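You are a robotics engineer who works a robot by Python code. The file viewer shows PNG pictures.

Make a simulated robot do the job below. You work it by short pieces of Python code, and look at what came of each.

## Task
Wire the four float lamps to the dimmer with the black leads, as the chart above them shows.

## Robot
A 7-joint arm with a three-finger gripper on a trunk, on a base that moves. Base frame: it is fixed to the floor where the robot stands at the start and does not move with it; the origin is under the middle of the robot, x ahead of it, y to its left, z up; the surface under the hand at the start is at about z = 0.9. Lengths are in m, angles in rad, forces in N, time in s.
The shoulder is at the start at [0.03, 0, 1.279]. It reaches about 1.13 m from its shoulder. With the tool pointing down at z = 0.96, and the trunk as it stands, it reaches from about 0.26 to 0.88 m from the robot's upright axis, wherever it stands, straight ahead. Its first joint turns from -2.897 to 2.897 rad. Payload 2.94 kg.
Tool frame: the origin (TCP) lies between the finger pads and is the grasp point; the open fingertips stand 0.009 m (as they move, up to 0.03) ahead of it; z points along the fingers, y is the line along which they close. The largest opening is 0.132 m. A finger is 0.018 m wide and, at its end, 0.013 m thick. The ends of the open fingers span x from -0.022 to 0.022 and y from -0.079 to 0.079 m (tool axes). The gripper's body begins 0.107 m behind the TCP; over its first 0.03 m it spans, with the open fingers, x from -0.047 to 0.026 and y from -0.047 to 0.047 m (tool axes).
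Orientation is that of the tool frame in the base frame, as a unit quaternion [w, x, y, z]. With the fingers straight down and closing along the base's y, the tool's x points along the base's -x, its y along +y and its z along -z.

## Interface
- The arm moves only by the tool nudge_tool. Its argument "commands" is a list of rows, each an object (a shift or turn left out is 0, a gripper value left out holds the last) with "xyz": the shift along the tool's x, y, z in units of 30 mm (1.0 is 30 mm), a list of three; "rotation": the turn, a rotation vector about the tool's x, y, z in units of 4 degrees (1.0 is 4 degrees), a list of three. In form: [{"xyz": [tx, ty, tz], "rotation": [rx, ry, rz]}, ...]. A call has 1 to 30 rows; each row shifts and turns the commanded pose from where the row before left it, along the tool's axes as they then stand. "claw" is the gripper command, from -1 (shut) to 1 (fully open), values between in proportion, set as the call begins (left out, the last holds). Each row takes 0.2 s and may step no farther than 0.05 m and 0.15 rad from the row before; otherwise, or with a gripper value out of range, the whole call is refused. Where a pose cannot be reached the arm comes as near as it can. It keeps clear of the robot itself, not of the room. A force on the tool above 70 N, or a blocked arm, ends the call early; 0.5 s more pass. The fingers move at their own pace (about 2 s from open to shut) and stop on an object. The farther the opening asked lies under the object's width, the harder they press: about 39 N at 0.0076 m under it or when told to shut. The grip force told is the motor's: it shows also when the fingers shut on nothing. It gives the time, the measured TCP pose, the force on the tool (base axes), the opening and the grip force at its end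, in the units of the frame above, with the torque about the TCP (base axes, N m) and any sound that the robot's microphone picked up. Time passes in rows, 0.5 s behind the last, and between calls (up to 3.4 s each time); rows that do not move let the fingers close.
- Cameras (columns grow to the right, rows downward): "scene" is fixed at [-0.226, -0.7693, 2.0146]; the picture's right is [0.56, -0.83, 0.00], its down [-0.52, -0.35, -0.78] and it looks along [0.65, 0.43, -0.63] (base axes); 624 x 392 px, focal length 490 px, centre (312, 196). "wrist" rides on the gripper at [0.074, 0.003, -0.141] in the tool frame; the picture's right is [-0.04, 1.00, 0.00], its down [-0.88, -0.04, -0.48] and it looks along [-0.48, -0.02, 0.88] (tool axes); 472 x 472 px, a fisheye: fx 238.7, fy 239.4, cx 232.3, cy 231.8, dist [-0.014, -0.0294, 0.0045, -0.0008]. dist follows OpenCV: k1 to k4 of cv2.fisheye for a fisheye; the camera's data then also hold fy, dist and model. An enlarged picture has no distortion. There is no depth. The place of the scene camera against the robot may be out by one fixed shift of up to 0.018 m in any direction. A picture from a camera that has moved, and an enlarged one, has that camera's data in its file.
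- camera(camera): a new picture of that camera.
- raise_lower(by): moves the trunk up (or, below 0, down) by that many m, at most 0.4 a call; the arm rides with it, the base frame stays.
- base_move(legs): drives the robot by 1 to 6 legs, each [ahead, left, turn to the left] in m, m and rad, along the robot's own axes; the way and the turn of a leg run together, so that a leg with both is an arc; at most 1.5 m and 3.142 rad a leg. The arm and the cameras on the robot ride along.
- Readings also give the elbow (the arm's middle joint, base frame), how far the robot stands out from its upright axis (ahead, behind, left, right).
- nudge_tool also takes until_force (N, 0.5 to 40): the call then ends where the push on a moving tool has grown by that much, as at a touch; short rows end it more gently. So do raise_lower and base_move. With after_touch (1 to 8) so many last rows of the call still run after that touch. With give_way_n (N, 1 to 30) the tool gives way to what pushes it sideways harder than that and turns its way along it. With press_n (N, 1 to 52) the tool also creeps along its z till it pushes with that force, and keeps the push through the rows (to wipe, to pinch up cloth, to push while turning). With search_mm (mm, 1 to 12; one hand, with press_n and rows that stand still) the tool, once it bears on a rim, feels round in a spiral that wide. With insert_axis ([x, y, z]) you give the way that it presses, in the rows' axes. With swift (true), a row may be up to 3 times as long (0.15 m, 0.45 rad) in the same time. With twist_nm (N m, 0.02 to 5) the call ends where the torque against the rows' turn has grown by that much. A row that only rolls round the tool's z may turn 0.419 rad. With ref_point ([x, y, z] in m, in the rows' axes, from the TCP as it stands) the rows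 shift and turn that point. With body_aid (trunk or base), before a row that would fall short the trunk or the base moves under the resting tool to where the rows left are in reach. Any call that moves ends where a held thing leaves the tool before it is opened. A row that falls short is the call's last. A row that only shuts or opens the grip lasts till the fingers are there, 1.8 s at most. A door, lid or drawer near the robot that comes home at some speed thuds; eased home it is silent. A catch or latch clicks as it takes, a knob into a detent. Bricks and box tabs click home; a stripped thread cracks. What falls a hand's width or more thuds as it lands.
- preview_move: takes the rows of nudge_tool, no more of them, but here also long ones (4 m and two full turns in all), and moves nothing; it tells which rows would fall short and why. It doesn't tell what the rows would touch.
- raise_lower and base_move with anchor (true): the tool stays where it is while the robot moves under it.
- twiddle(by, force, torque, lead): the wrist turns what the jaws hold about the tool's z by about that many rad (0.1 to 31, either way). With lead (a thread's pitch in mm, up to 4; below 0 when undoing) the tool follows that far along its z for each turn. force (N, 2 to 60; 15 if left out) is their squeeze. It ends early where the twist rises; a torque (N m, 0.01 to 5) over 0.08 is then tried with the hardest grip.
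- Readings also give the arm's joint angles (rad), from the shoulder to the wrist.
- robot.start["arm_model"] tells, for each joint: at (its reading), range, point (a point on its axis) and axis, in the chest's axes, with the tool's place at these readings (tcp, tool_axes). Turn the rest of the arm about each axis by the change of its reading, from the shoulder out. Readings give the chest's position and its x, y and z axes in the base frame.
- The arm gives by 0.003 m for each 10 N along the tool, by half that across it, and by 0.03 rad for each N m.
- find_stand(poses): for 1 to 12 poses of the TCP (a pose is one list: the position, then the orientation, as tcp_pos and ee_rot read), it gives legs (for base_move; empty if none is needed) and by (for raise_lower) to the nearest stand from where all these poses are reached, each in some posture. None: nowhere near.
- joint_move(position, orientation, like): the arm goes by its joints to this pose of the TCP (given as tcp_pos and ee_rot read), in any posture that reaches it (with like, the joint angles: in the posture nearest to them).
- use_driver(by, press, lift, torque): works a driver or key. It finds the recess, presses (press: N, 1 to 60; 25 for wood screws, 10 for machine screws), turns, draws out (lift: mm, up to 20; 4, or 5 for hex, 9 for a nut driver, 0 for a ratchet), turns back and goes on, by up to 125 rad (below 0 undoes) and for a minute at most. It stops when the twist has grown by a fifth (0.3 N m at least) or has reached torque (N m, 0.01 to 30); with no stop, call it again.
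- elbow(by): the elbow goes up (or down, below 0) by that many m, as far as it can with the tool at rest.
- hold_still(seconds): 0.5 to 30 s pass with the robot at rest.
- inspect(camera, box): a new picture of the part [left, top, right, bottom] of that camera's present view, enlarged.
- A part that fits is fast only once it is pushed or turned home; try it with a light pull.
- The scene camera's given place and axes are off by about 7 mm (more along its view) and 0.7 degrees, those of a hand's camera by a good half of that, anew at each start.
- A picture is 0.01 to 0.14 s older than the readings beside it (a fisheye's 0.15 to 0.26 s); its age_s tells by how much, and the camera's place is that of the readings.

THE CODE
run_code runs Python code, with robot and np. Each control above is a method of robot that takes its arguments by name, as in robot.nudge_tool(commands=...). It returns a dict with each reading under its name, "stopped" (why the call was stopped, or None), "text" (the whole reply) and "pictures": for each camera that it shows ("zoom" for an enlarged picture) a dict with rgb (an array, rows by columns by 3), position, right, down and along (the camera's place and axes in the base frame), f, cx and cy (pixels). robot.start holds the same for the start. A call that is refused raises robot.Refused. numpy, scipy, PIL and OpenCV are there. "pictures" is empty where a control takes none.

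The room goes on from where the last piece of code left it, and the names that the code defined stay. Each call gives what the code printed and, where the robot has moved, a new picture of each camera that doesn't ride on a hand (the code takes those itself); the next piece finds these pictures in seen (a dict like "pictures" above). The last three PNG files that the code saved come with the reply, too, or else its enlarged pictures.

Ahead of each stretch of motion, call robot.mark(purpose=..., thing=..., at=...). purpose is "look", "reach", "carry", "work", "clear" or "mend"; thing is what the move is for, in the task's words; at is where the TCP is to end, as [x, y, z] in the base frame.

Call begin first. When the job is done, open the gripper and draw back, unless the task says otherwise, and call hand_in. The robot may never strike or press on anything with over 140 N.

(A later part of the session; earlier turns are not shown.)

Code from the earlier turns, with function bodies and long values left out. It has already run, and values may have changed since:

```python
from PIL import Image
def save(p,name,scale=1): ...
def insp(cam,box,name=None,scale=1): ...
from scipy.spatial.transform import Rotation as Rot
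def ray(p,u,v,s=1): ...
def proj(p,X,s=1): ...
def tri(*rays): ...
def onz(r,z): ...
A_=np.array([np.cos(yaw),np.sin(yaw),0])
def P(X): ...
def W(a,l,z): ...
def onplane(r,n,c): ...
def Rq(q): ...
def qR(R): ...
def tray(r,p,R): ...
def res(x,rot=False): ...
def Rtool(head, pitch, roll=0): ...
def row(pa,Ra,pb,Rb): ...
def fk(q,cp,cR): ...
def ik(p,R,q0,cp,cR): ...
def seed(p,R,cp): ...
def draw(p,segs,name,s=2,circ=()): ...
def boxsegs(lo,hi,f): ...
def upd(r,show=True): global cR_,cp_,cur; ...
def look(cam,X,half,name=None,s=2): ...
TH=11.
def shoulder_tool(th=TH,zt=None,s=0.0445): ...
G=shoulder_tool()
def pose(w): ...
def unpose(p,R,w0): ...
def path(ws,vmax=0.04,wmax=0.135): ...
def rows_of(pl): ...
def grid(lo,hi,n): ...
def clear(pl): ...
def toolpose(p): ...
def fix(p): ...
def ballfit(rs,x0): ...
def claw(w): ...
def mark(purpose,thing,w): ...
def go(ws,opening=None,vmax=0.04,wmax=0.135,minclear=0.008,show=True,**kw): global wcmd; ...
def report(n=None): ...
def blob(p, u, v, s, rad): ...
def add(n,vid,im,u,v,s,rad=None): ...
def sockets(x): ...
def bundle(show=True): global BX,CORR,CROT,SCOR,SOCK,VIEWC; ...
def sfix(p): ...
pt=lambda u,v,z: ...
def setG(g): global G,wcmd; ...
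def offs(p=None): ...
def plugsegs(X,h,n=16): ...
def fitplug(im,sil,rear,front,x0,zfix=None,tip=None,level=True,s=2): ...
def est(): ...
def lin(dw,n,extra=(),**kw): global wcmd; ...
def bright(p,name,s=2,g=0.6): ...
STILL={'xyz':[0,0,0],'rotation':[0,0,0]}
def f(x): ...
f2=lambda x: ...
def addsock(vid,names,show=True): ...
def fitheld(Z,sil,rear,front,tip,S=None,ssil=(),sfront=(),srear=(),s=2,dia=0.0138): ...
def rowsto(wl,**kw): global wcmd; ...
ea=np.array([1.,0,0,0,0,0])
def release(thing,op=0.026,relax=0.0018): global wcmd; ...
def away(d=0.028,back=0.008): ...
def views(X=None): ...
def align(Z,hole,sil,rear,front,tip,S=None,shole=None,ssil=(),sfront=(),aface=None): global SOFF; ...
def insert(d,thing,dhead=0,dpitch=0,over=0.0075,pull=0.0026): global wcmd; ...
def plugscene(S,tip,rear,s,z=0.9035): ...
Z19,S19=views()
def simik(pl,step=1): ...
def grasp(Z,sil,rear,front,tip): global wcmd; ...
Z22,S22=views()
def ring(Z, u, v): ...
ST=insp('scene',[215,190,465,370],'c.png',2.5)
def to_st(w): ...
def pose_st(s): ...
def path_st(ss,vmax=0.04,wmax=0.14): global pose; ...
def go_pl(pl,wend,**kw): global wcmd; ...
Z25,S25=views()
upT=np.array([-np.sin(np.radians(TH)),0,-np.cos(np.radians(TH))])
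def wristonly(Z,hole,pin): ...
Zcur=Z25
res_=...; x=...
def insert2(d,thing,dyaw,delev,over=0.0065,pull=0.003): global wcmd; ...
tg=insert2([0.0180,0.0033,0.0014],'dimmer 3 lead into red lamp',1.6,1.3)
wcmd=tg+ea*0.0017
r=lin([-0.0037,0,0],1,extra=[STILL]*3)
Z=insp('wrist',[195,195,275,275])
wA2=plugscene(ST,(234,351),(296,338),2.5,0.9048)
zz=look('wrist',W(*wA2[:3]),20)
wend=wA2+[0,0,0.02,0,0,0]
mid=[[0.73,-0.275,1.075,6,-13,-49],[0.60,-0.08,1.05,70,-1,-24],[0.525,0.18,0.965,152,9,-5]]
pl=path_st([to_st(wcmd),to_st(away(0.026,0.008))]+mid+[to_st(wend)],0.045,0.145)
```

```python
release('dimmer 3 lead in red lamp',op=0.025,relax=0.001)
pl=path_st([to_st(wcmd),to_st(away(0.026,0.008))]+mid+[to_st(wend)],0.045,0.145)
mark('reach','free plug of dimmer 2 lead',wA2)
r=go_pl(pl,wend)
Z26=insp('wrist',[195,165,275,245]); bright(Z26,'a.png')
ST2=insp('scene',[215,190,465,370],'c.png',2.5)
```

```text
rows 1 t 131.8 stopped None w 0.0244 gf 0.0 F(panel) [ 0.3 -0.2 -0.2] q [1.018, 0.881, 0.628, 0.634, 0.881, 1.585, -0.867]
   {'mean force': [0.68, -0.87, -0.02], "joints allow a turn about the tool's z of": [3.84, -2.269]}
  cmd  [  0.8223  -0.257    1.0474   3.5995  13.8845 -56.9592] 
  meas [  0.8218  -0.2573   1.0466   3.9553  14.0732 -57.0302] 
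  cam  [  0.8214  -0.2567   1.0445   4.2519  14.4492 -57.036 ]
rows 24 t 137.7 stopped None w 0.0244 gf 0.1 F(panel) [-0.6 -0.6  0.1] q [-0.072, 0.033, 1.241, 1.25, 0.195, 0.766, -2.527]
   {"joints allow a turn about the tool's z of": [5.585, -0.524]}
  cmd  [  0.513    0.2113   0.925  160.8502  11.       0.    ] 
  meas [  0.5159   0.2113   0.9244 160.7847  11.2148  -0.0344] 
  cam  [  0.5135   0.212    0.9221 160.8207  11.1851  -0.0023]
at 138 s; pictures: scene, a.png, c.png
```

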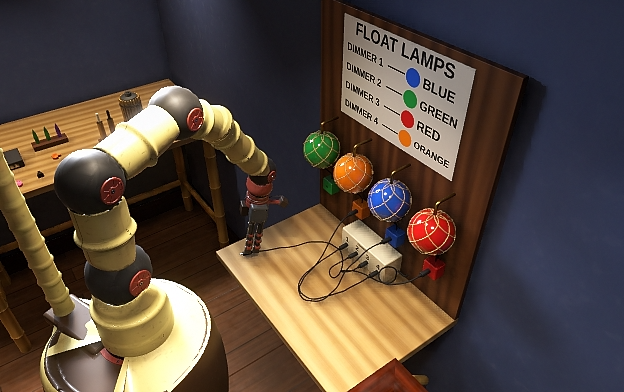

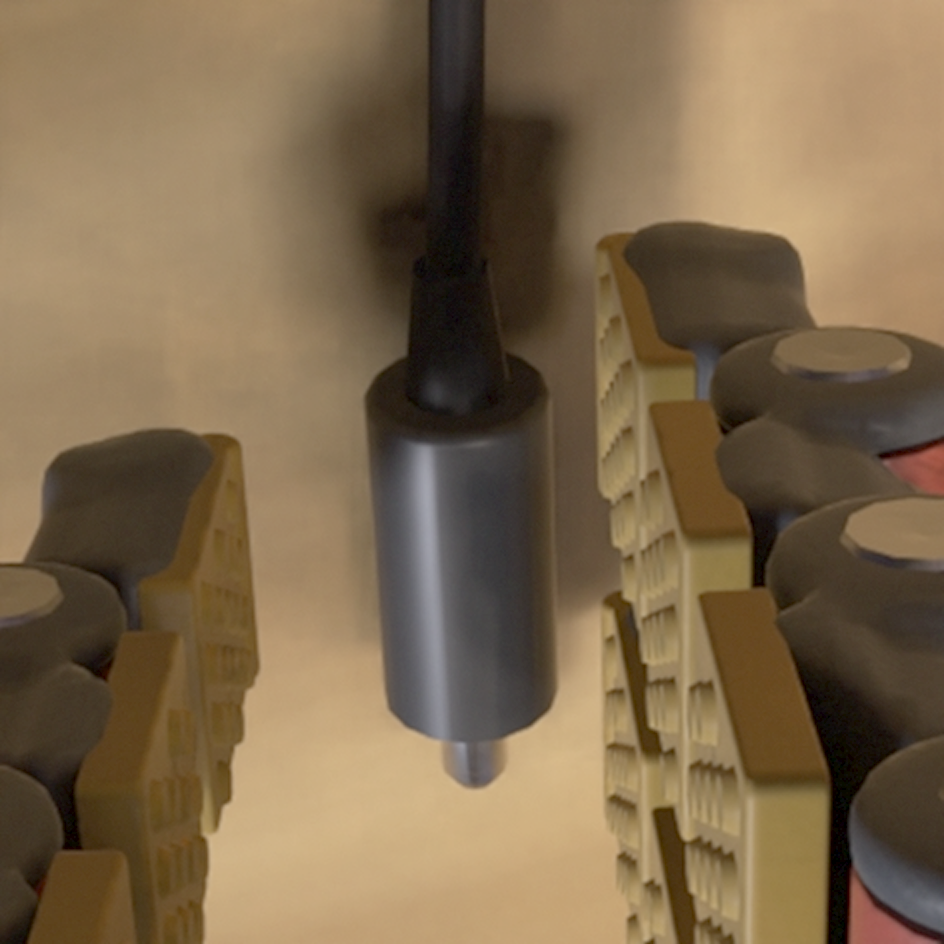

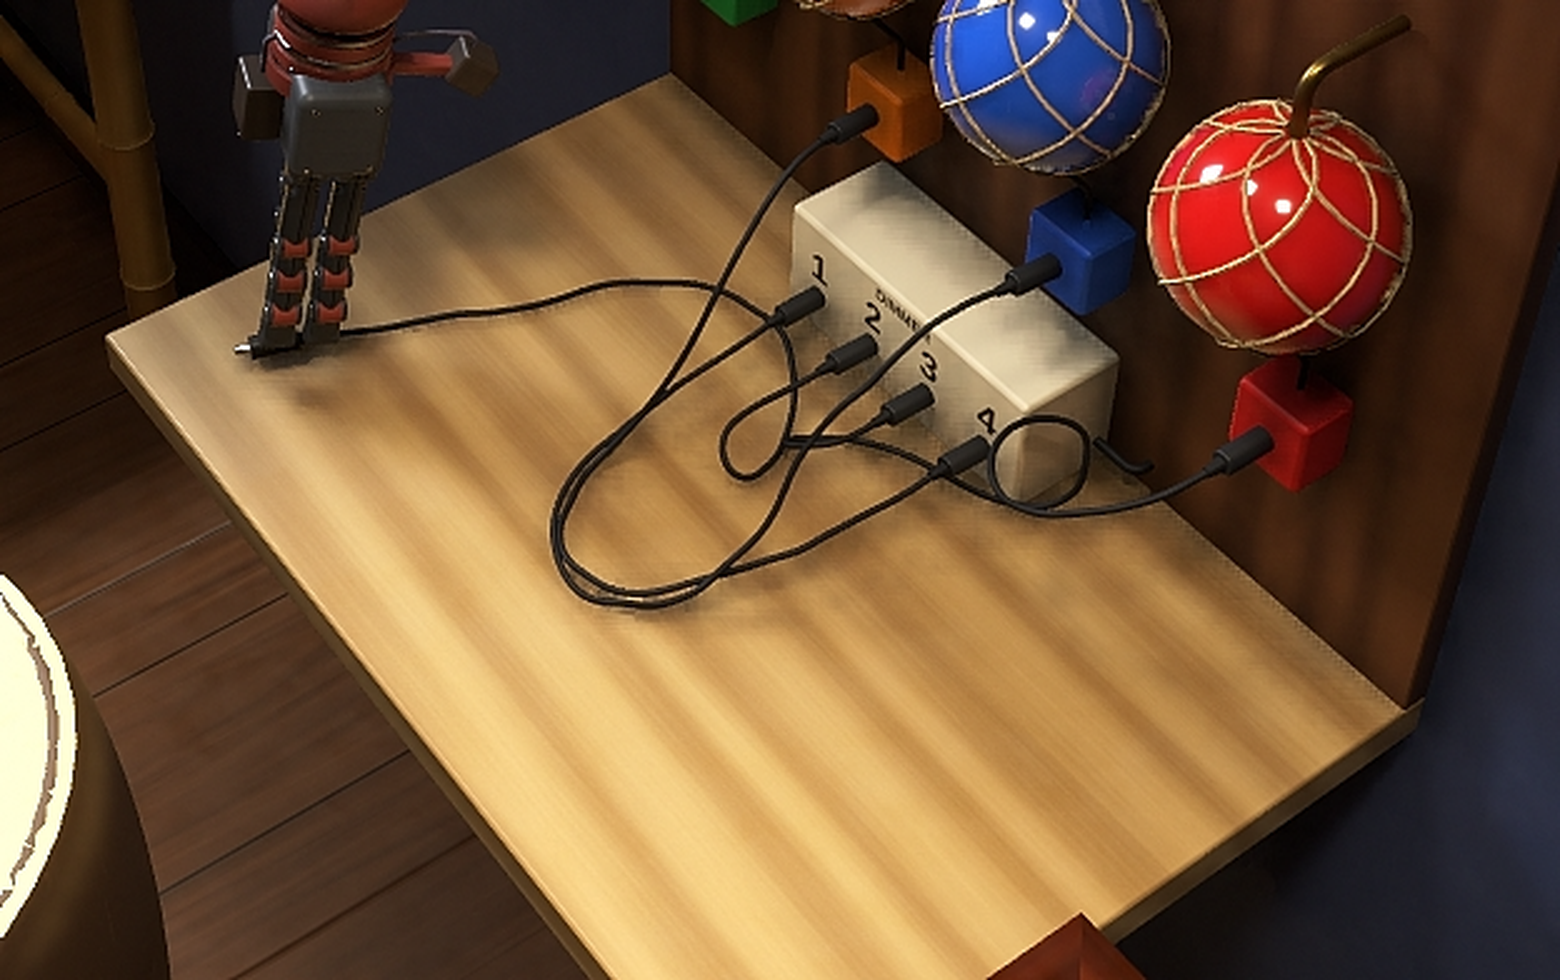

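```python
Z27=grasp(Z26,[(365,410),(553,402),(385,680),(557,675)],[(459,445)],[(471,742)],(474,789))
sg=SOCK['green']
wend=np.array([sg[0]-0.019,sg[1],1.046,0,11.5,57]); e_=to_st(wend); print(e_)
pl=path_st([to_st(wcmd),[0.518,0.212,0.94,152,8,0],[0.62,0.215,1.0,85,-4,20],[0.745,0.193,1.04,22,-12,48],e_-ea*0.02,e_],0.035,0.14)
print(len(pl),clear(pl),robot.preview_move(commands=rows_of(pl+[pose(wend+ea*0.026)]))['text']); simik(pl+[pose(wend+ea*0.026)],4)
```

```text
plug [  0.5125   0.2098   0.903  160.7618  -0.0341] [ 0.   0.1 -0.8 -0.9  0.1  0.9 -1.7 -0.6 -0.3]
move [-0.0005 -0.0024 -0.019  -0.0589 -0.1851  0.0023]
rows 4 t 139.1 stopped None w 0.0244 gf 0.1 F(panel) [-0.1  0.1  1.6] q [-0.068, 0.044, 1.286, 1.208, 0.197, 0.749, -2.534]
   {"joints allow a turn about the tool's z of": [5.585, -0.349]}
  cmd  [  0.5142   0.2093   0.9043 160.7438  11.0148  -0.016 ] 
  meas [  0.514    0.2089   0.9072 160.7809  11.1076   0.0045] 
  cam  [  0.5126   0.2089   0.9064 160.8768  11.0944   0.0381]
rows None t 140.5 stopped None w 0.0142 gf 38.5 F(panel) [ 0.3 -0.6 -0.6] q [-0.068, 0.035, 1.306, 1.192, 0.194, 0.756, -2.529]
   {'mean force': [-0.33, -0.21, 0.99], "joints allow a turn about the tool's z of": [5.585, -0.349]}
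  cmd  [  0.5142   0.2093   0.9043 160.7438  11.0148  -0.016 ] 
  meas [  0.5133   0.2095   0.9068 160.8985  11.0726  -0.0924] 
  cam  [  0.5135   0.2087   0.9054 160.7264  11.1048   0.026 ]
[  0.8065   0.1882   1.046    6.2588 -13.6132  56.1163]
25 [((0.036, 'fing', 24), 'green'), ((0.039, 'fing', 24), 'ball'), ((0.044, 'fing', 0), 'table')] every row is in reach
0 [-0.07  0.06  1.3   1.18  0.2   0.75 -2.53] 0.0
4 [-0.14 -0.05  1.26  1.23 -0.03  0.82 -1.89] 0.0
8 [-0.2  -0.02  1.22  1.16 -0.24  0.91 -1.18] 0.0
12 [-0.25  0.07  1.18  1.05 -0.42  1.04 -0.52] 0.0
16 [-0.3   0.24  1.11  0.89 -0.6   1.23  0.08] 0.0
20 [-0.32  0.5   1.01  0.69 -0.77  1.44  0.6 ] 0.0
24 [-0.3   0.78  0.8   0.56 -0.88  1.57  0.82] 0.0
25 [-0.27  0.87  0.71  0.51 -0.89  1.58  0.78] 0.0
at 141 s; pictures: scene, a.png
```

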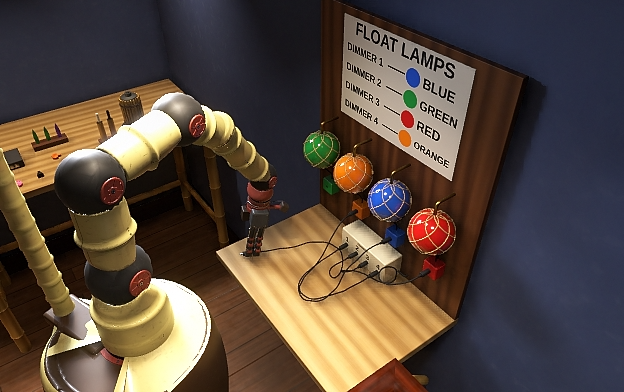

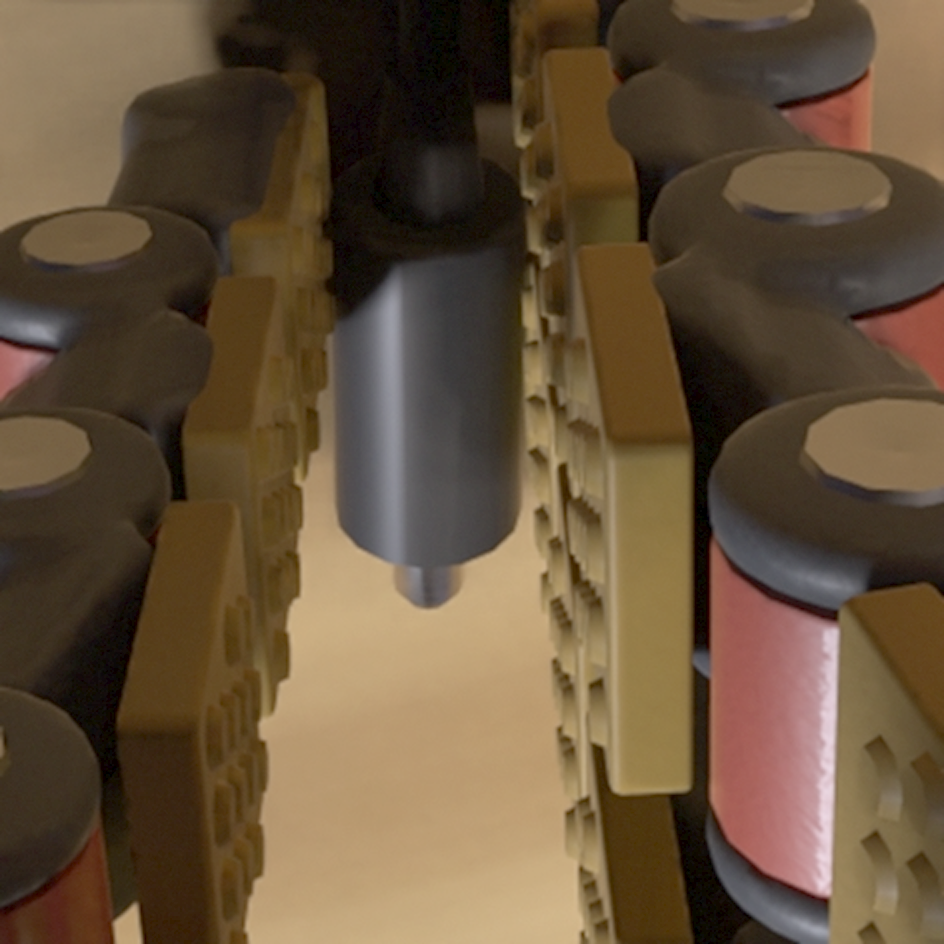

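```python
wend=np.array([sg[0]-0.021,sg[1],1.045,0,11.5,57]); e_=to_st(wend)
pl=path_st([to_st(wcmd),[0.520,0.211,0.94,152,8,0],[0.62,0.215,1.0,85,-4,20],[0.745,0.193,1.04,22,-12,48],e_-ea*0.02,e_],0.035,0.14)
mark('carry','dimmer 2 lead to green lamp',wend)
r=go_pl(pl,wend)
Z28,S28=views()
```

```text
rows 24 t 146.0 stopped None w 0.0136 gf 38.9 F(panel) [0.4 0.3 0.5] q [-0.298, 0.719, 0.93, 0.464, -0.881, 1.59, 0.805]
   {"joints allow a turn about the tool's z of": [2.269, -3.84]}
  cmd  [ 0.8045  0.1882  1.045   0.     11.5    57.    ] 
  meas [ 0.8019  0.1866  1.0494 -0.2161 11.4291 57.1637] 
  cam  [ 0.8029  0.1869  1.0475  0.0767 11.2445 57.1273]
at 146 s; pictures: scene, a.png, b.png, c.png
```

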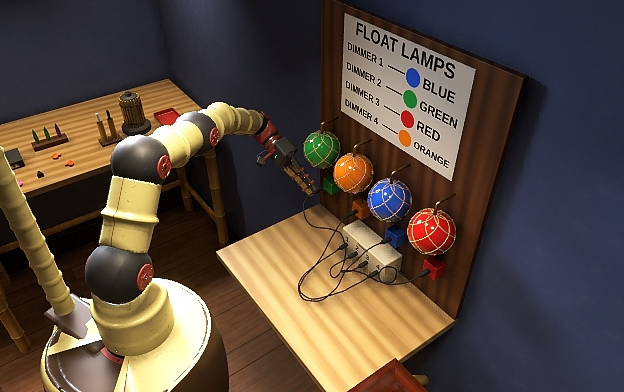

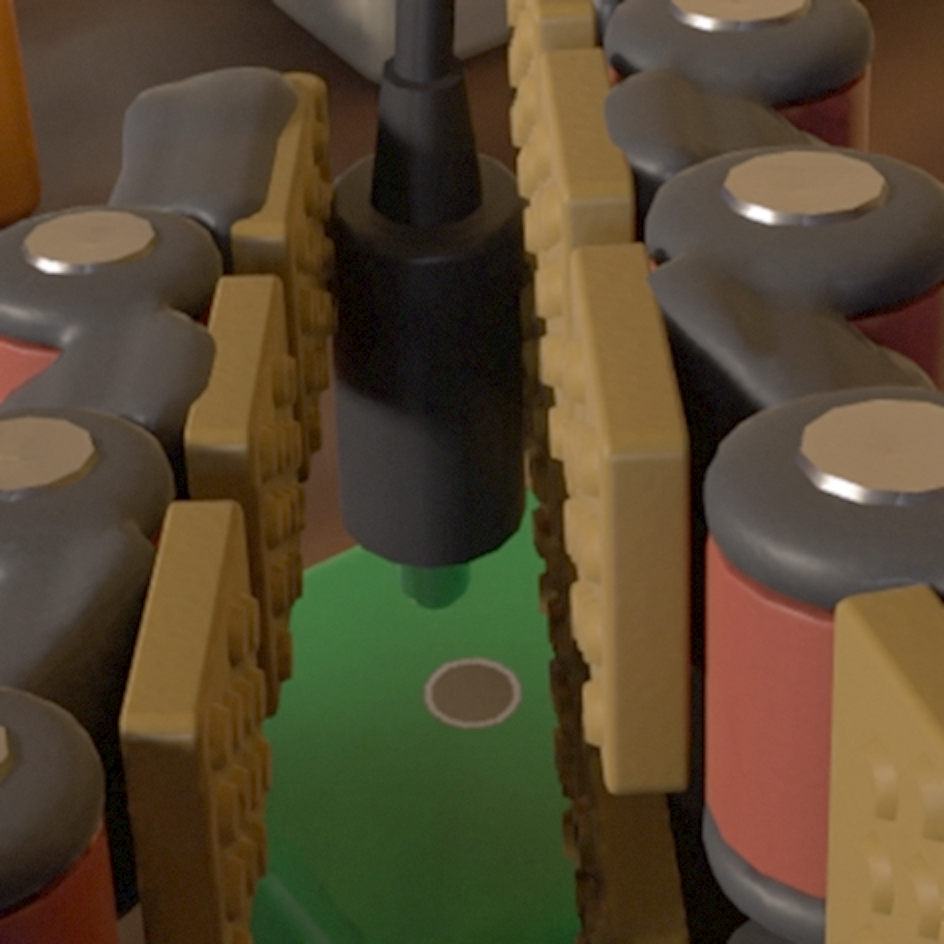

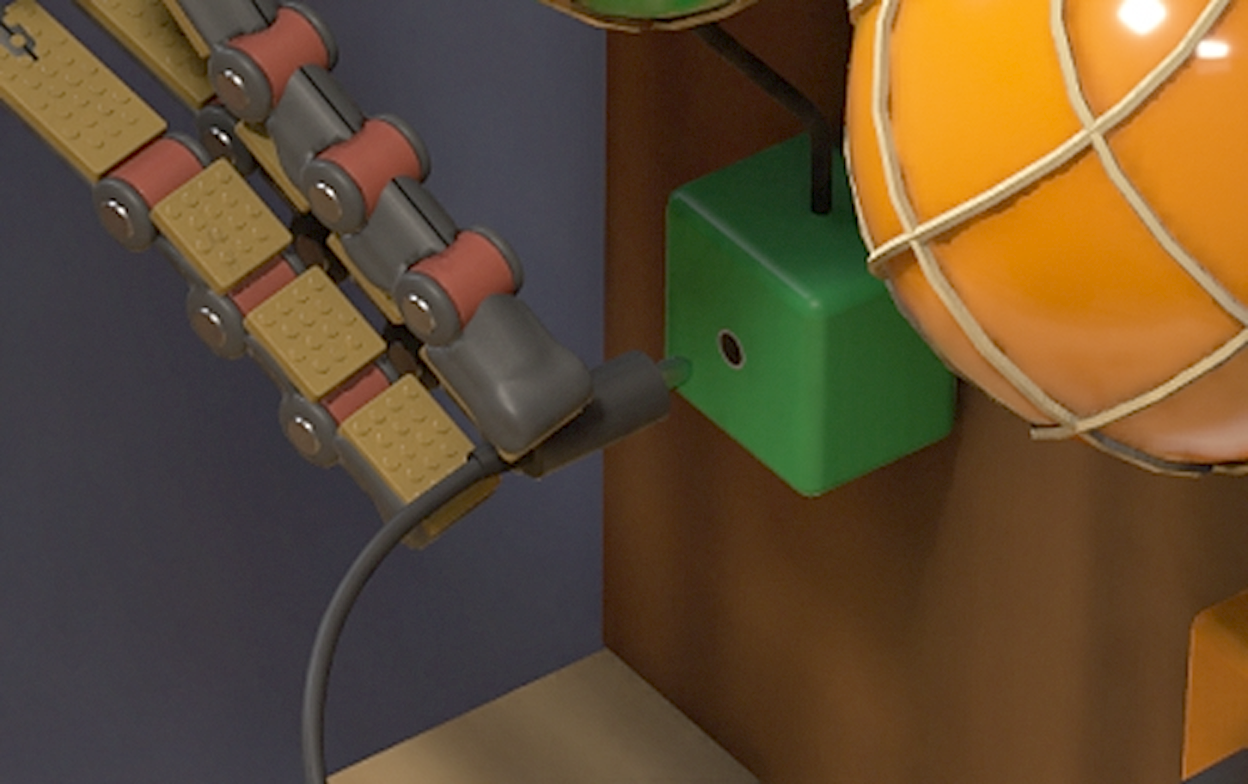

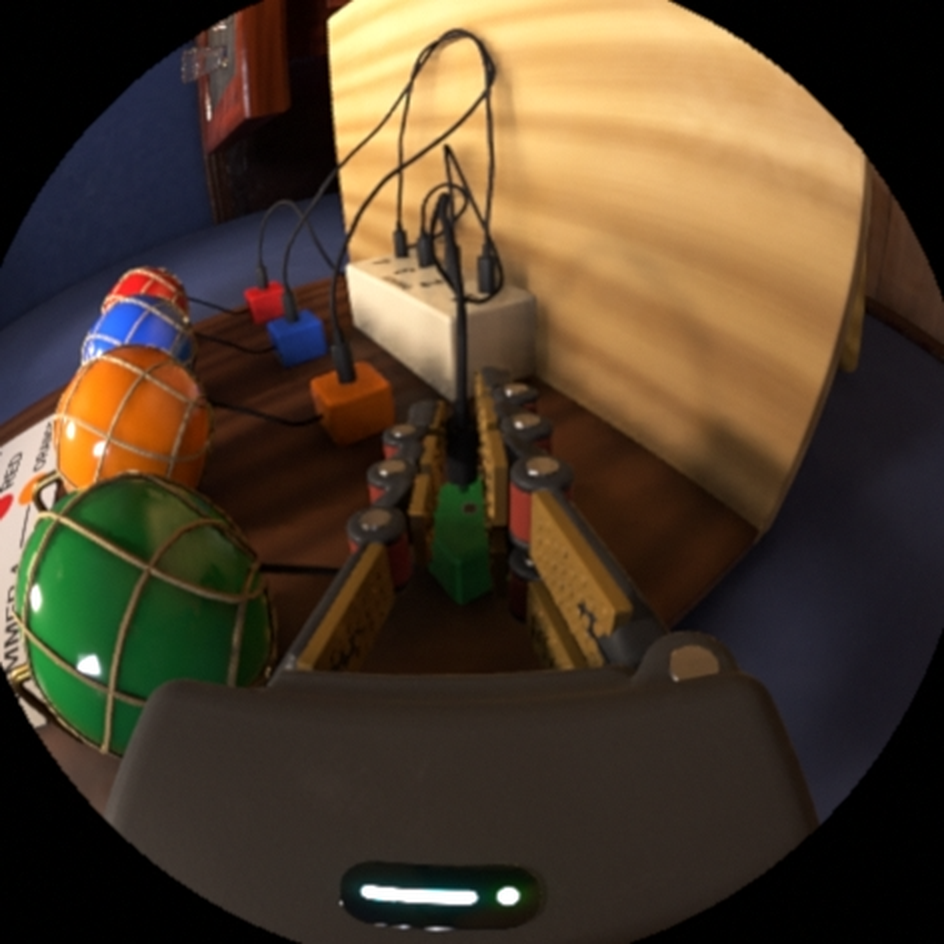

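```python
Zcur=Z28
rw=ray(fix(Z28),473,693,2); Xh,e1=tri(rw,ray(sfix(S28),731.5,348,2)); Xp,e2=tri(ray(fix(Z28),435,574,2),ray(sfix(S28),677,371,2))
print(1000*P(Xh-Xp)+[7.3,0,0],e1,e2)
Xw=rw[0]+rw[1]*((Xh-rw[0])@rw[1]); SOFF=2*(Xh-Xw)
x,res_=fitheld(Z28,[(332,215),(338,440),(341,505),(525,505)],[(428,261),(368,157),(484,156)],[(434,567)],(435,610),S28,[(640,431),(560,466),(612,360)],[(645,353),(662,373),(671,402)],dia=0.0136); print(x,res_,1000*(P(Xw)-x[:3]))
```

```text
[20.45    1.2774 -1.8858] [np.float64(5.181579279789742e-06), np.float64(5.181579279413584e-06)] [np.float64(0.0003020607337173827), np.float64(0.00030206073371719734)]
[ 0.8053  0.1858  1.0478 -1.2532  1.7679] [-1.2  0.5  0.1  0.6 -0.1  1.8 -1.   2.2 -0.8  1.  -0.3 -0.6 -1.2 -0.4  0.3  0.6] [19.7331  1.4723 -1.7761]
at 146 s; pictures: none, as the robot has not moved
```

```python
tg=insert2([0.0200,0.0013,-0.0017],'dimmer 2 lead into green lamp',1.0,-1.4,over=0.006,pull=0.0028)
S=look('scene',W(*sg),22); bright(S,'b.png',1.5)
```

```text
[ 0.8245  0.1895  1.0433  3.1537  8.9317 56.9615] [((0.024, 'fing', 0), 'green'), ((0.04, 'body', 0), 'ball'), ((0.043, 'cam2', 0), 'wall')]
rows 11 t 148.5 stopped None w 0.0136 gf 39.0 F(panel) [-17.6  -0.1   2.8] q [-0.278, 0.82, 0.836, 0.415, -0.881, 1.609, 0.73]
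   {"joints allow a turn about the tool's z of": [2.269, -3.84], 'heard': 'snap'}
  cmd  [ 0.8305  0.1895  1.0433  3.1537  8.9317 56.9615] 
  meas [ 0.824   0.1883  1.0467  3.0515  8.1616 57.14  ] 
  cam  [ 0.8244  0.1872  1.0452  3.2899  7.891  57.2841]
rows 2 t 149.6 stopped None w 0.0136 gf 39.1 F(panel) [ 2.1 -0.4 -0.2] q [-0.283, 0.777, 0.873, 0.44, -0.888, 1.587, 0.749]
   {'mean force': [0.64, 0.36, 0.44], "joints allow a turn about the tool's z of": [2.269, -3.84]}
  cmd  [ 0.8217  0.1895  1.0433  3.1537  8.9317 56.9615] 
  meas [ 0.8229  0.1892  1.0467  2.9813  9.0741 56.9002] 
  cam  [ 0.8233  0.1881  1.0441  3.0338  9.0612 56.9793]
pull [0.4724 0.5622 0.44  ]
at 150 s; pictures: scene, a.png, b.png
```

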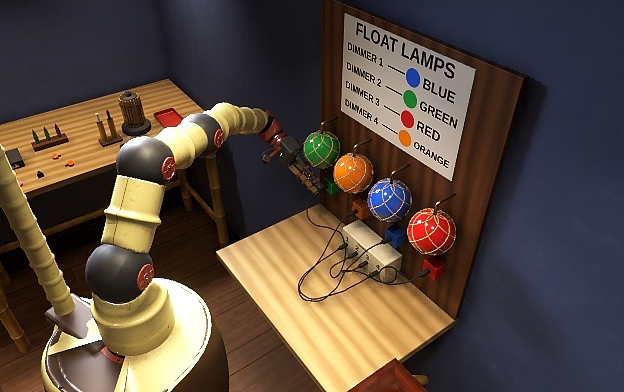

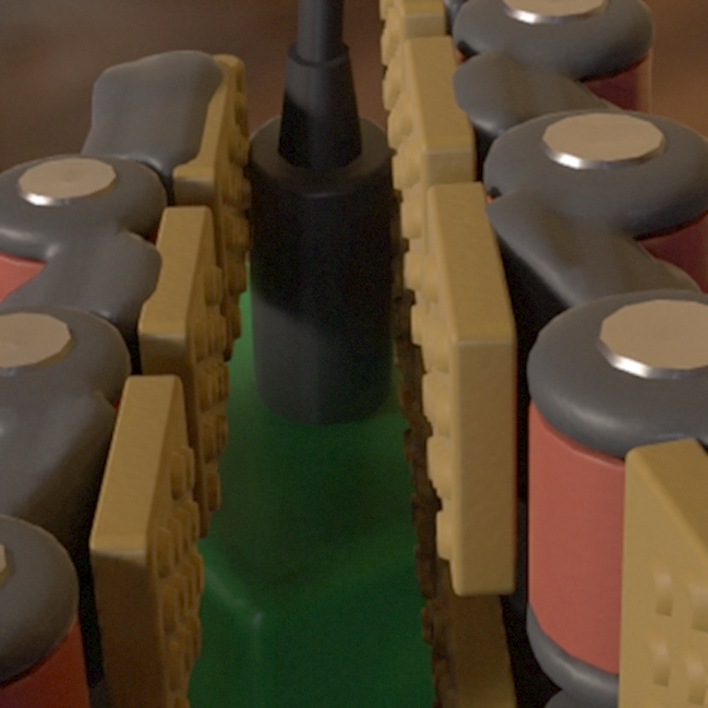

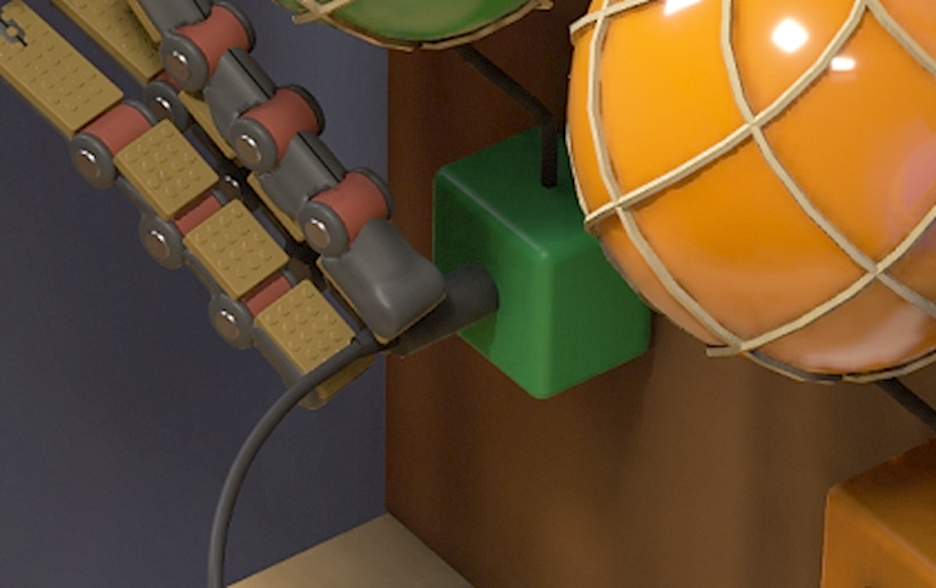

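```python
r=lin([-0.0013,0,0],1,extra=[STILL]*3); print('pull',P(np.array(r['mean force'])))
S=look('scene',W(*sg),22); bright(S,'b.png',1.5)
```

```text
rows 1 t 150.5 stopped None w 0.0136 gf 39.1 F(panel) [ 7.6 -0.6 -3. ] q [-0.284, 0.763, 0.881, 0.447, -0.89, 1.581, 0.754]
   {'mean force': [6.55, -3.2, -2.86], "joints allow a turn about the tool's z of": [2.269, -3.84]}
  cmd  [ 0.8204  0.1895  1.0433  3.1537  8.9317 56.9615] 
  meas [ 0.8228  0.1894  1.0472  3.1499  9.2427 56.8935] 
  cam  [ 0.8235  0.1888  1.0454  3.29    9.1313 56.8699]
pull [ 7.2571 -0.6908 -2.86  ]
at 151 s; pictures: scene, b.png
```

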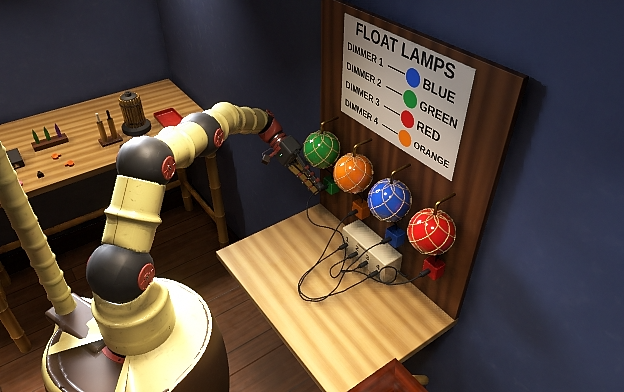

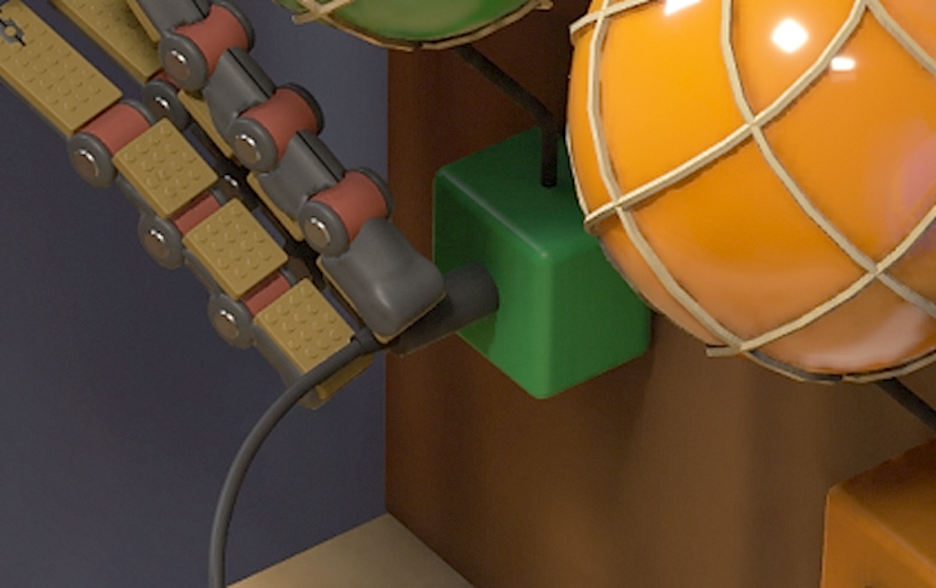

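```python
release('dimmer 2 lead in green lamp',op=0.026,relax=0.0013)
wf=[0.57,0.20,1.13,0,11,35]
mark('clear','black leads',wf)
go([away(0.026,0.008),[0.71,0.215,1.085,2,10,52]],show=False)
go([wf],opening=0.132,vmax=0.022)
F1=insp('scene',[285,165,455,310],'a.png',2.5)
F2=insp('scene',[320,228,412,288]); bright(F2,'b.png')
F3=robot.camera(camera='wrist')['pictures']['wrist']; save(F3,'c.png',2)
```

```text
rows 1 t 152.3 stopped None w 0.0265 gf 0.1 F(panel) [ 0.8  0.5 -0.9] q [-0.283, 0.773, 0.873, 0.442, -0.887, 1.588, 0.752]
   {'mean force': [0.67, -0.18, 0.13], "joints allow a turn about the tool's z of": [2.269, -3.84]}
  cmd  [ 0.8217  0.1895  1.0433  3.1537  8.9317 56.9615] 
  meas [ 0.8213  0.1883  1.0476  2.7343  9.2368 57.035 ] 
  cam  [ 0.8208  0.1864  1.0471  2.8111  9.12   56.987 ]
rows 9 t 155.9 stopped None w 0.1316 gf 0.2 F(panel) [-0.8 -0.2  0.2] q [-0.471, -0.258, 1.354, 1.051, -0.565, 1.367, 0.99]
   {"joints allow a turn about the tool's z of": [2.094, -4.014]}
  cmd  [ 0.57  0.2   1.13  0.   11.   35.  ] 
  meas [ 0.5712  0.2011  1.1313  0.1809 11.2785 35.11  ] 
  cam  [ 0.5708  0.2006  1.1308  0.1943 11.2018 35.115 ]
at 156 s; pictures: scene, a.png, b.png, c.png
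```

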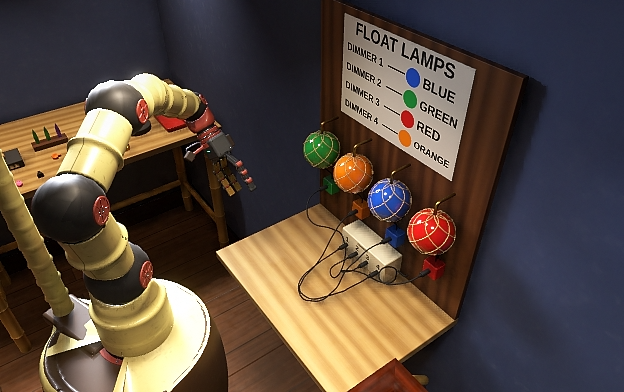

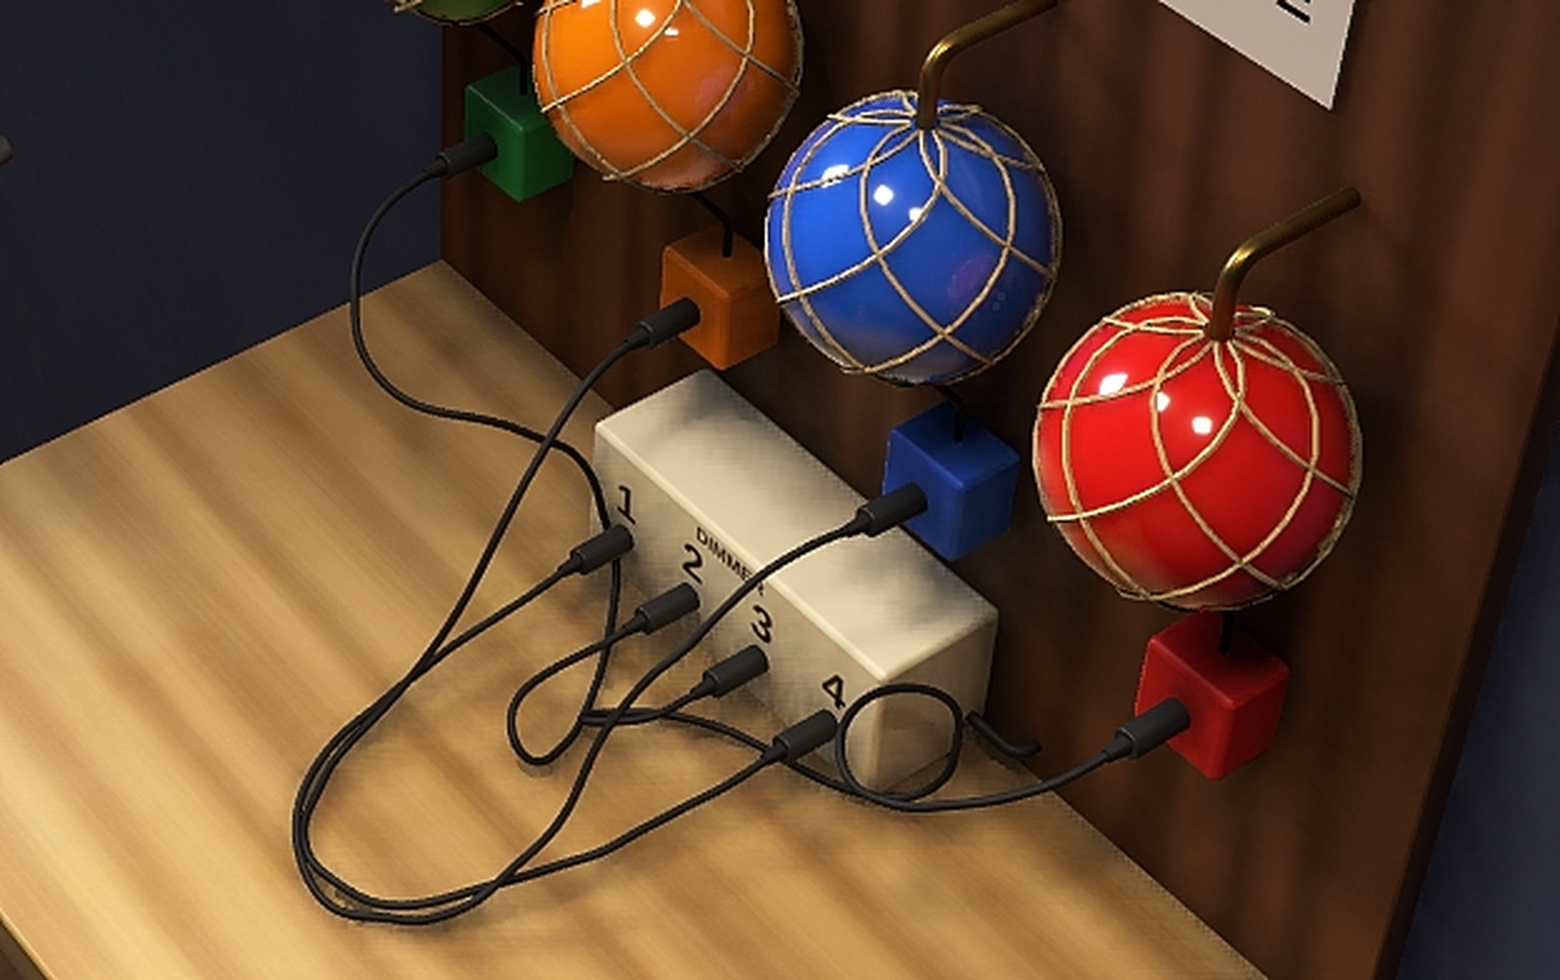

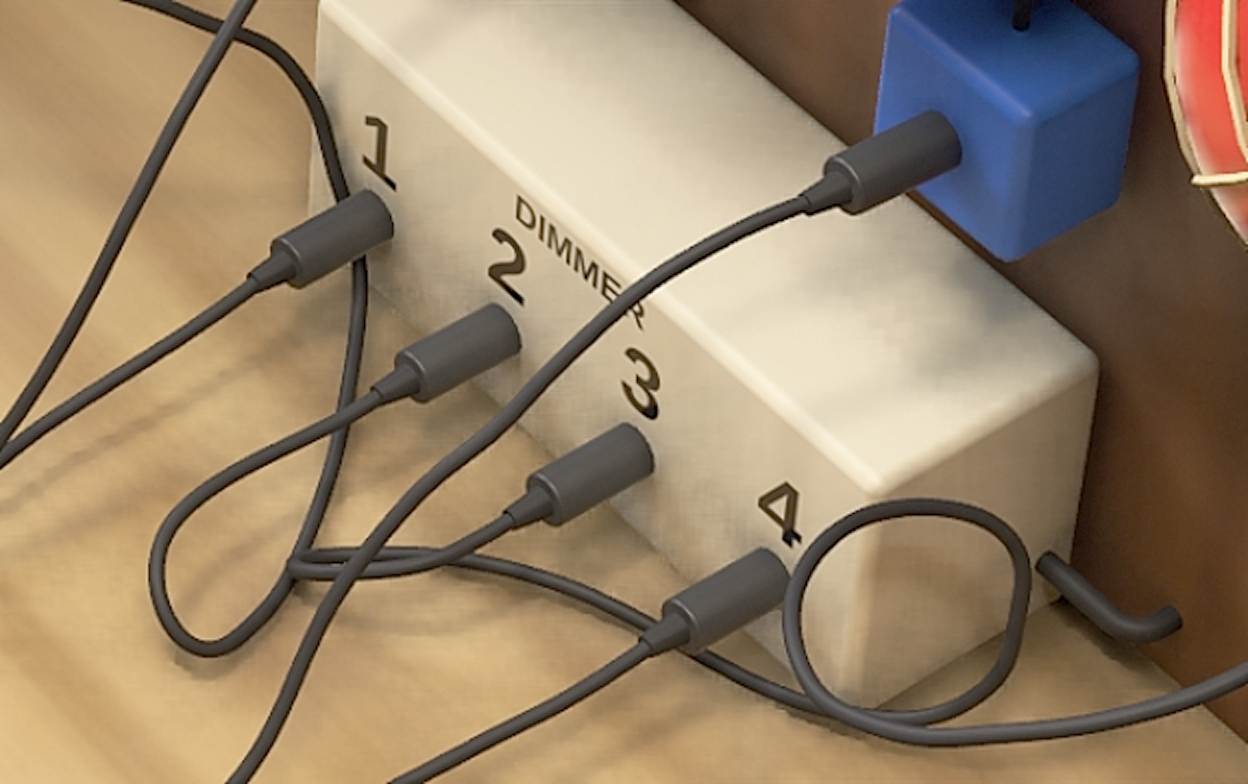

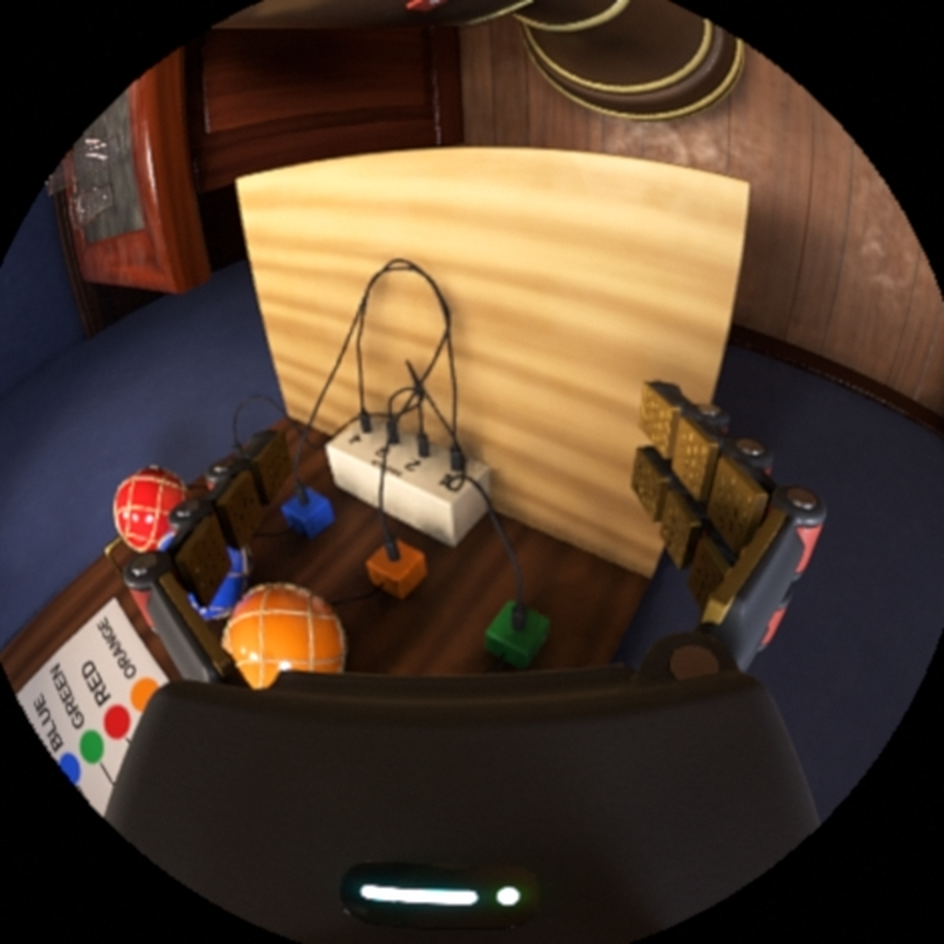

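```python
tiles=[]
for k in ['d1','d2','d3','d4','blue','green','red','orange']:
    X=W(*SOCK[k]); S=look('scene',X-0.014*A_,12); draw(sfix(S),plugsegs(X,A_)[:-1],'t.jpg',1); tiles.append(np.array(Image.open('t.jpg'))[46:346,132:492])
Image.fromarray(np.vstack([np.hstack(tiles[:4]),np.hstack(tiles[4:])])).save('a.png')
```

```text
at 156 s; pictures: a.png
```

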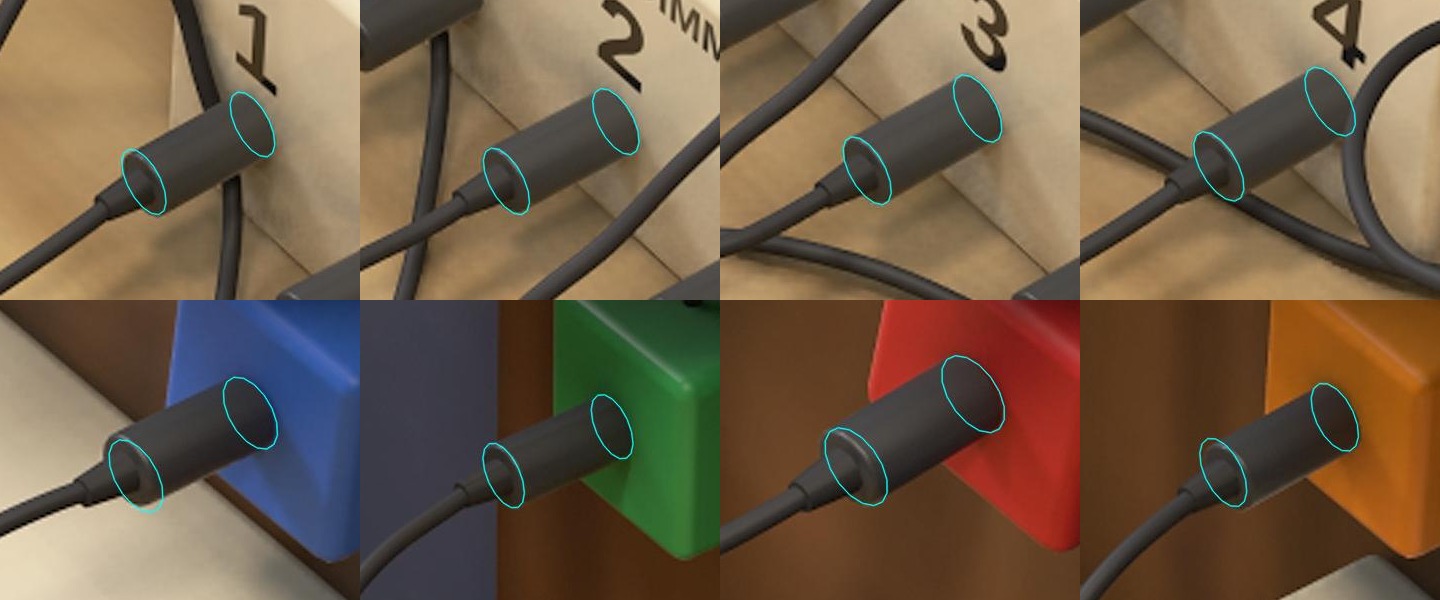

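Request:
hand_in()

```text
Handed in.
```

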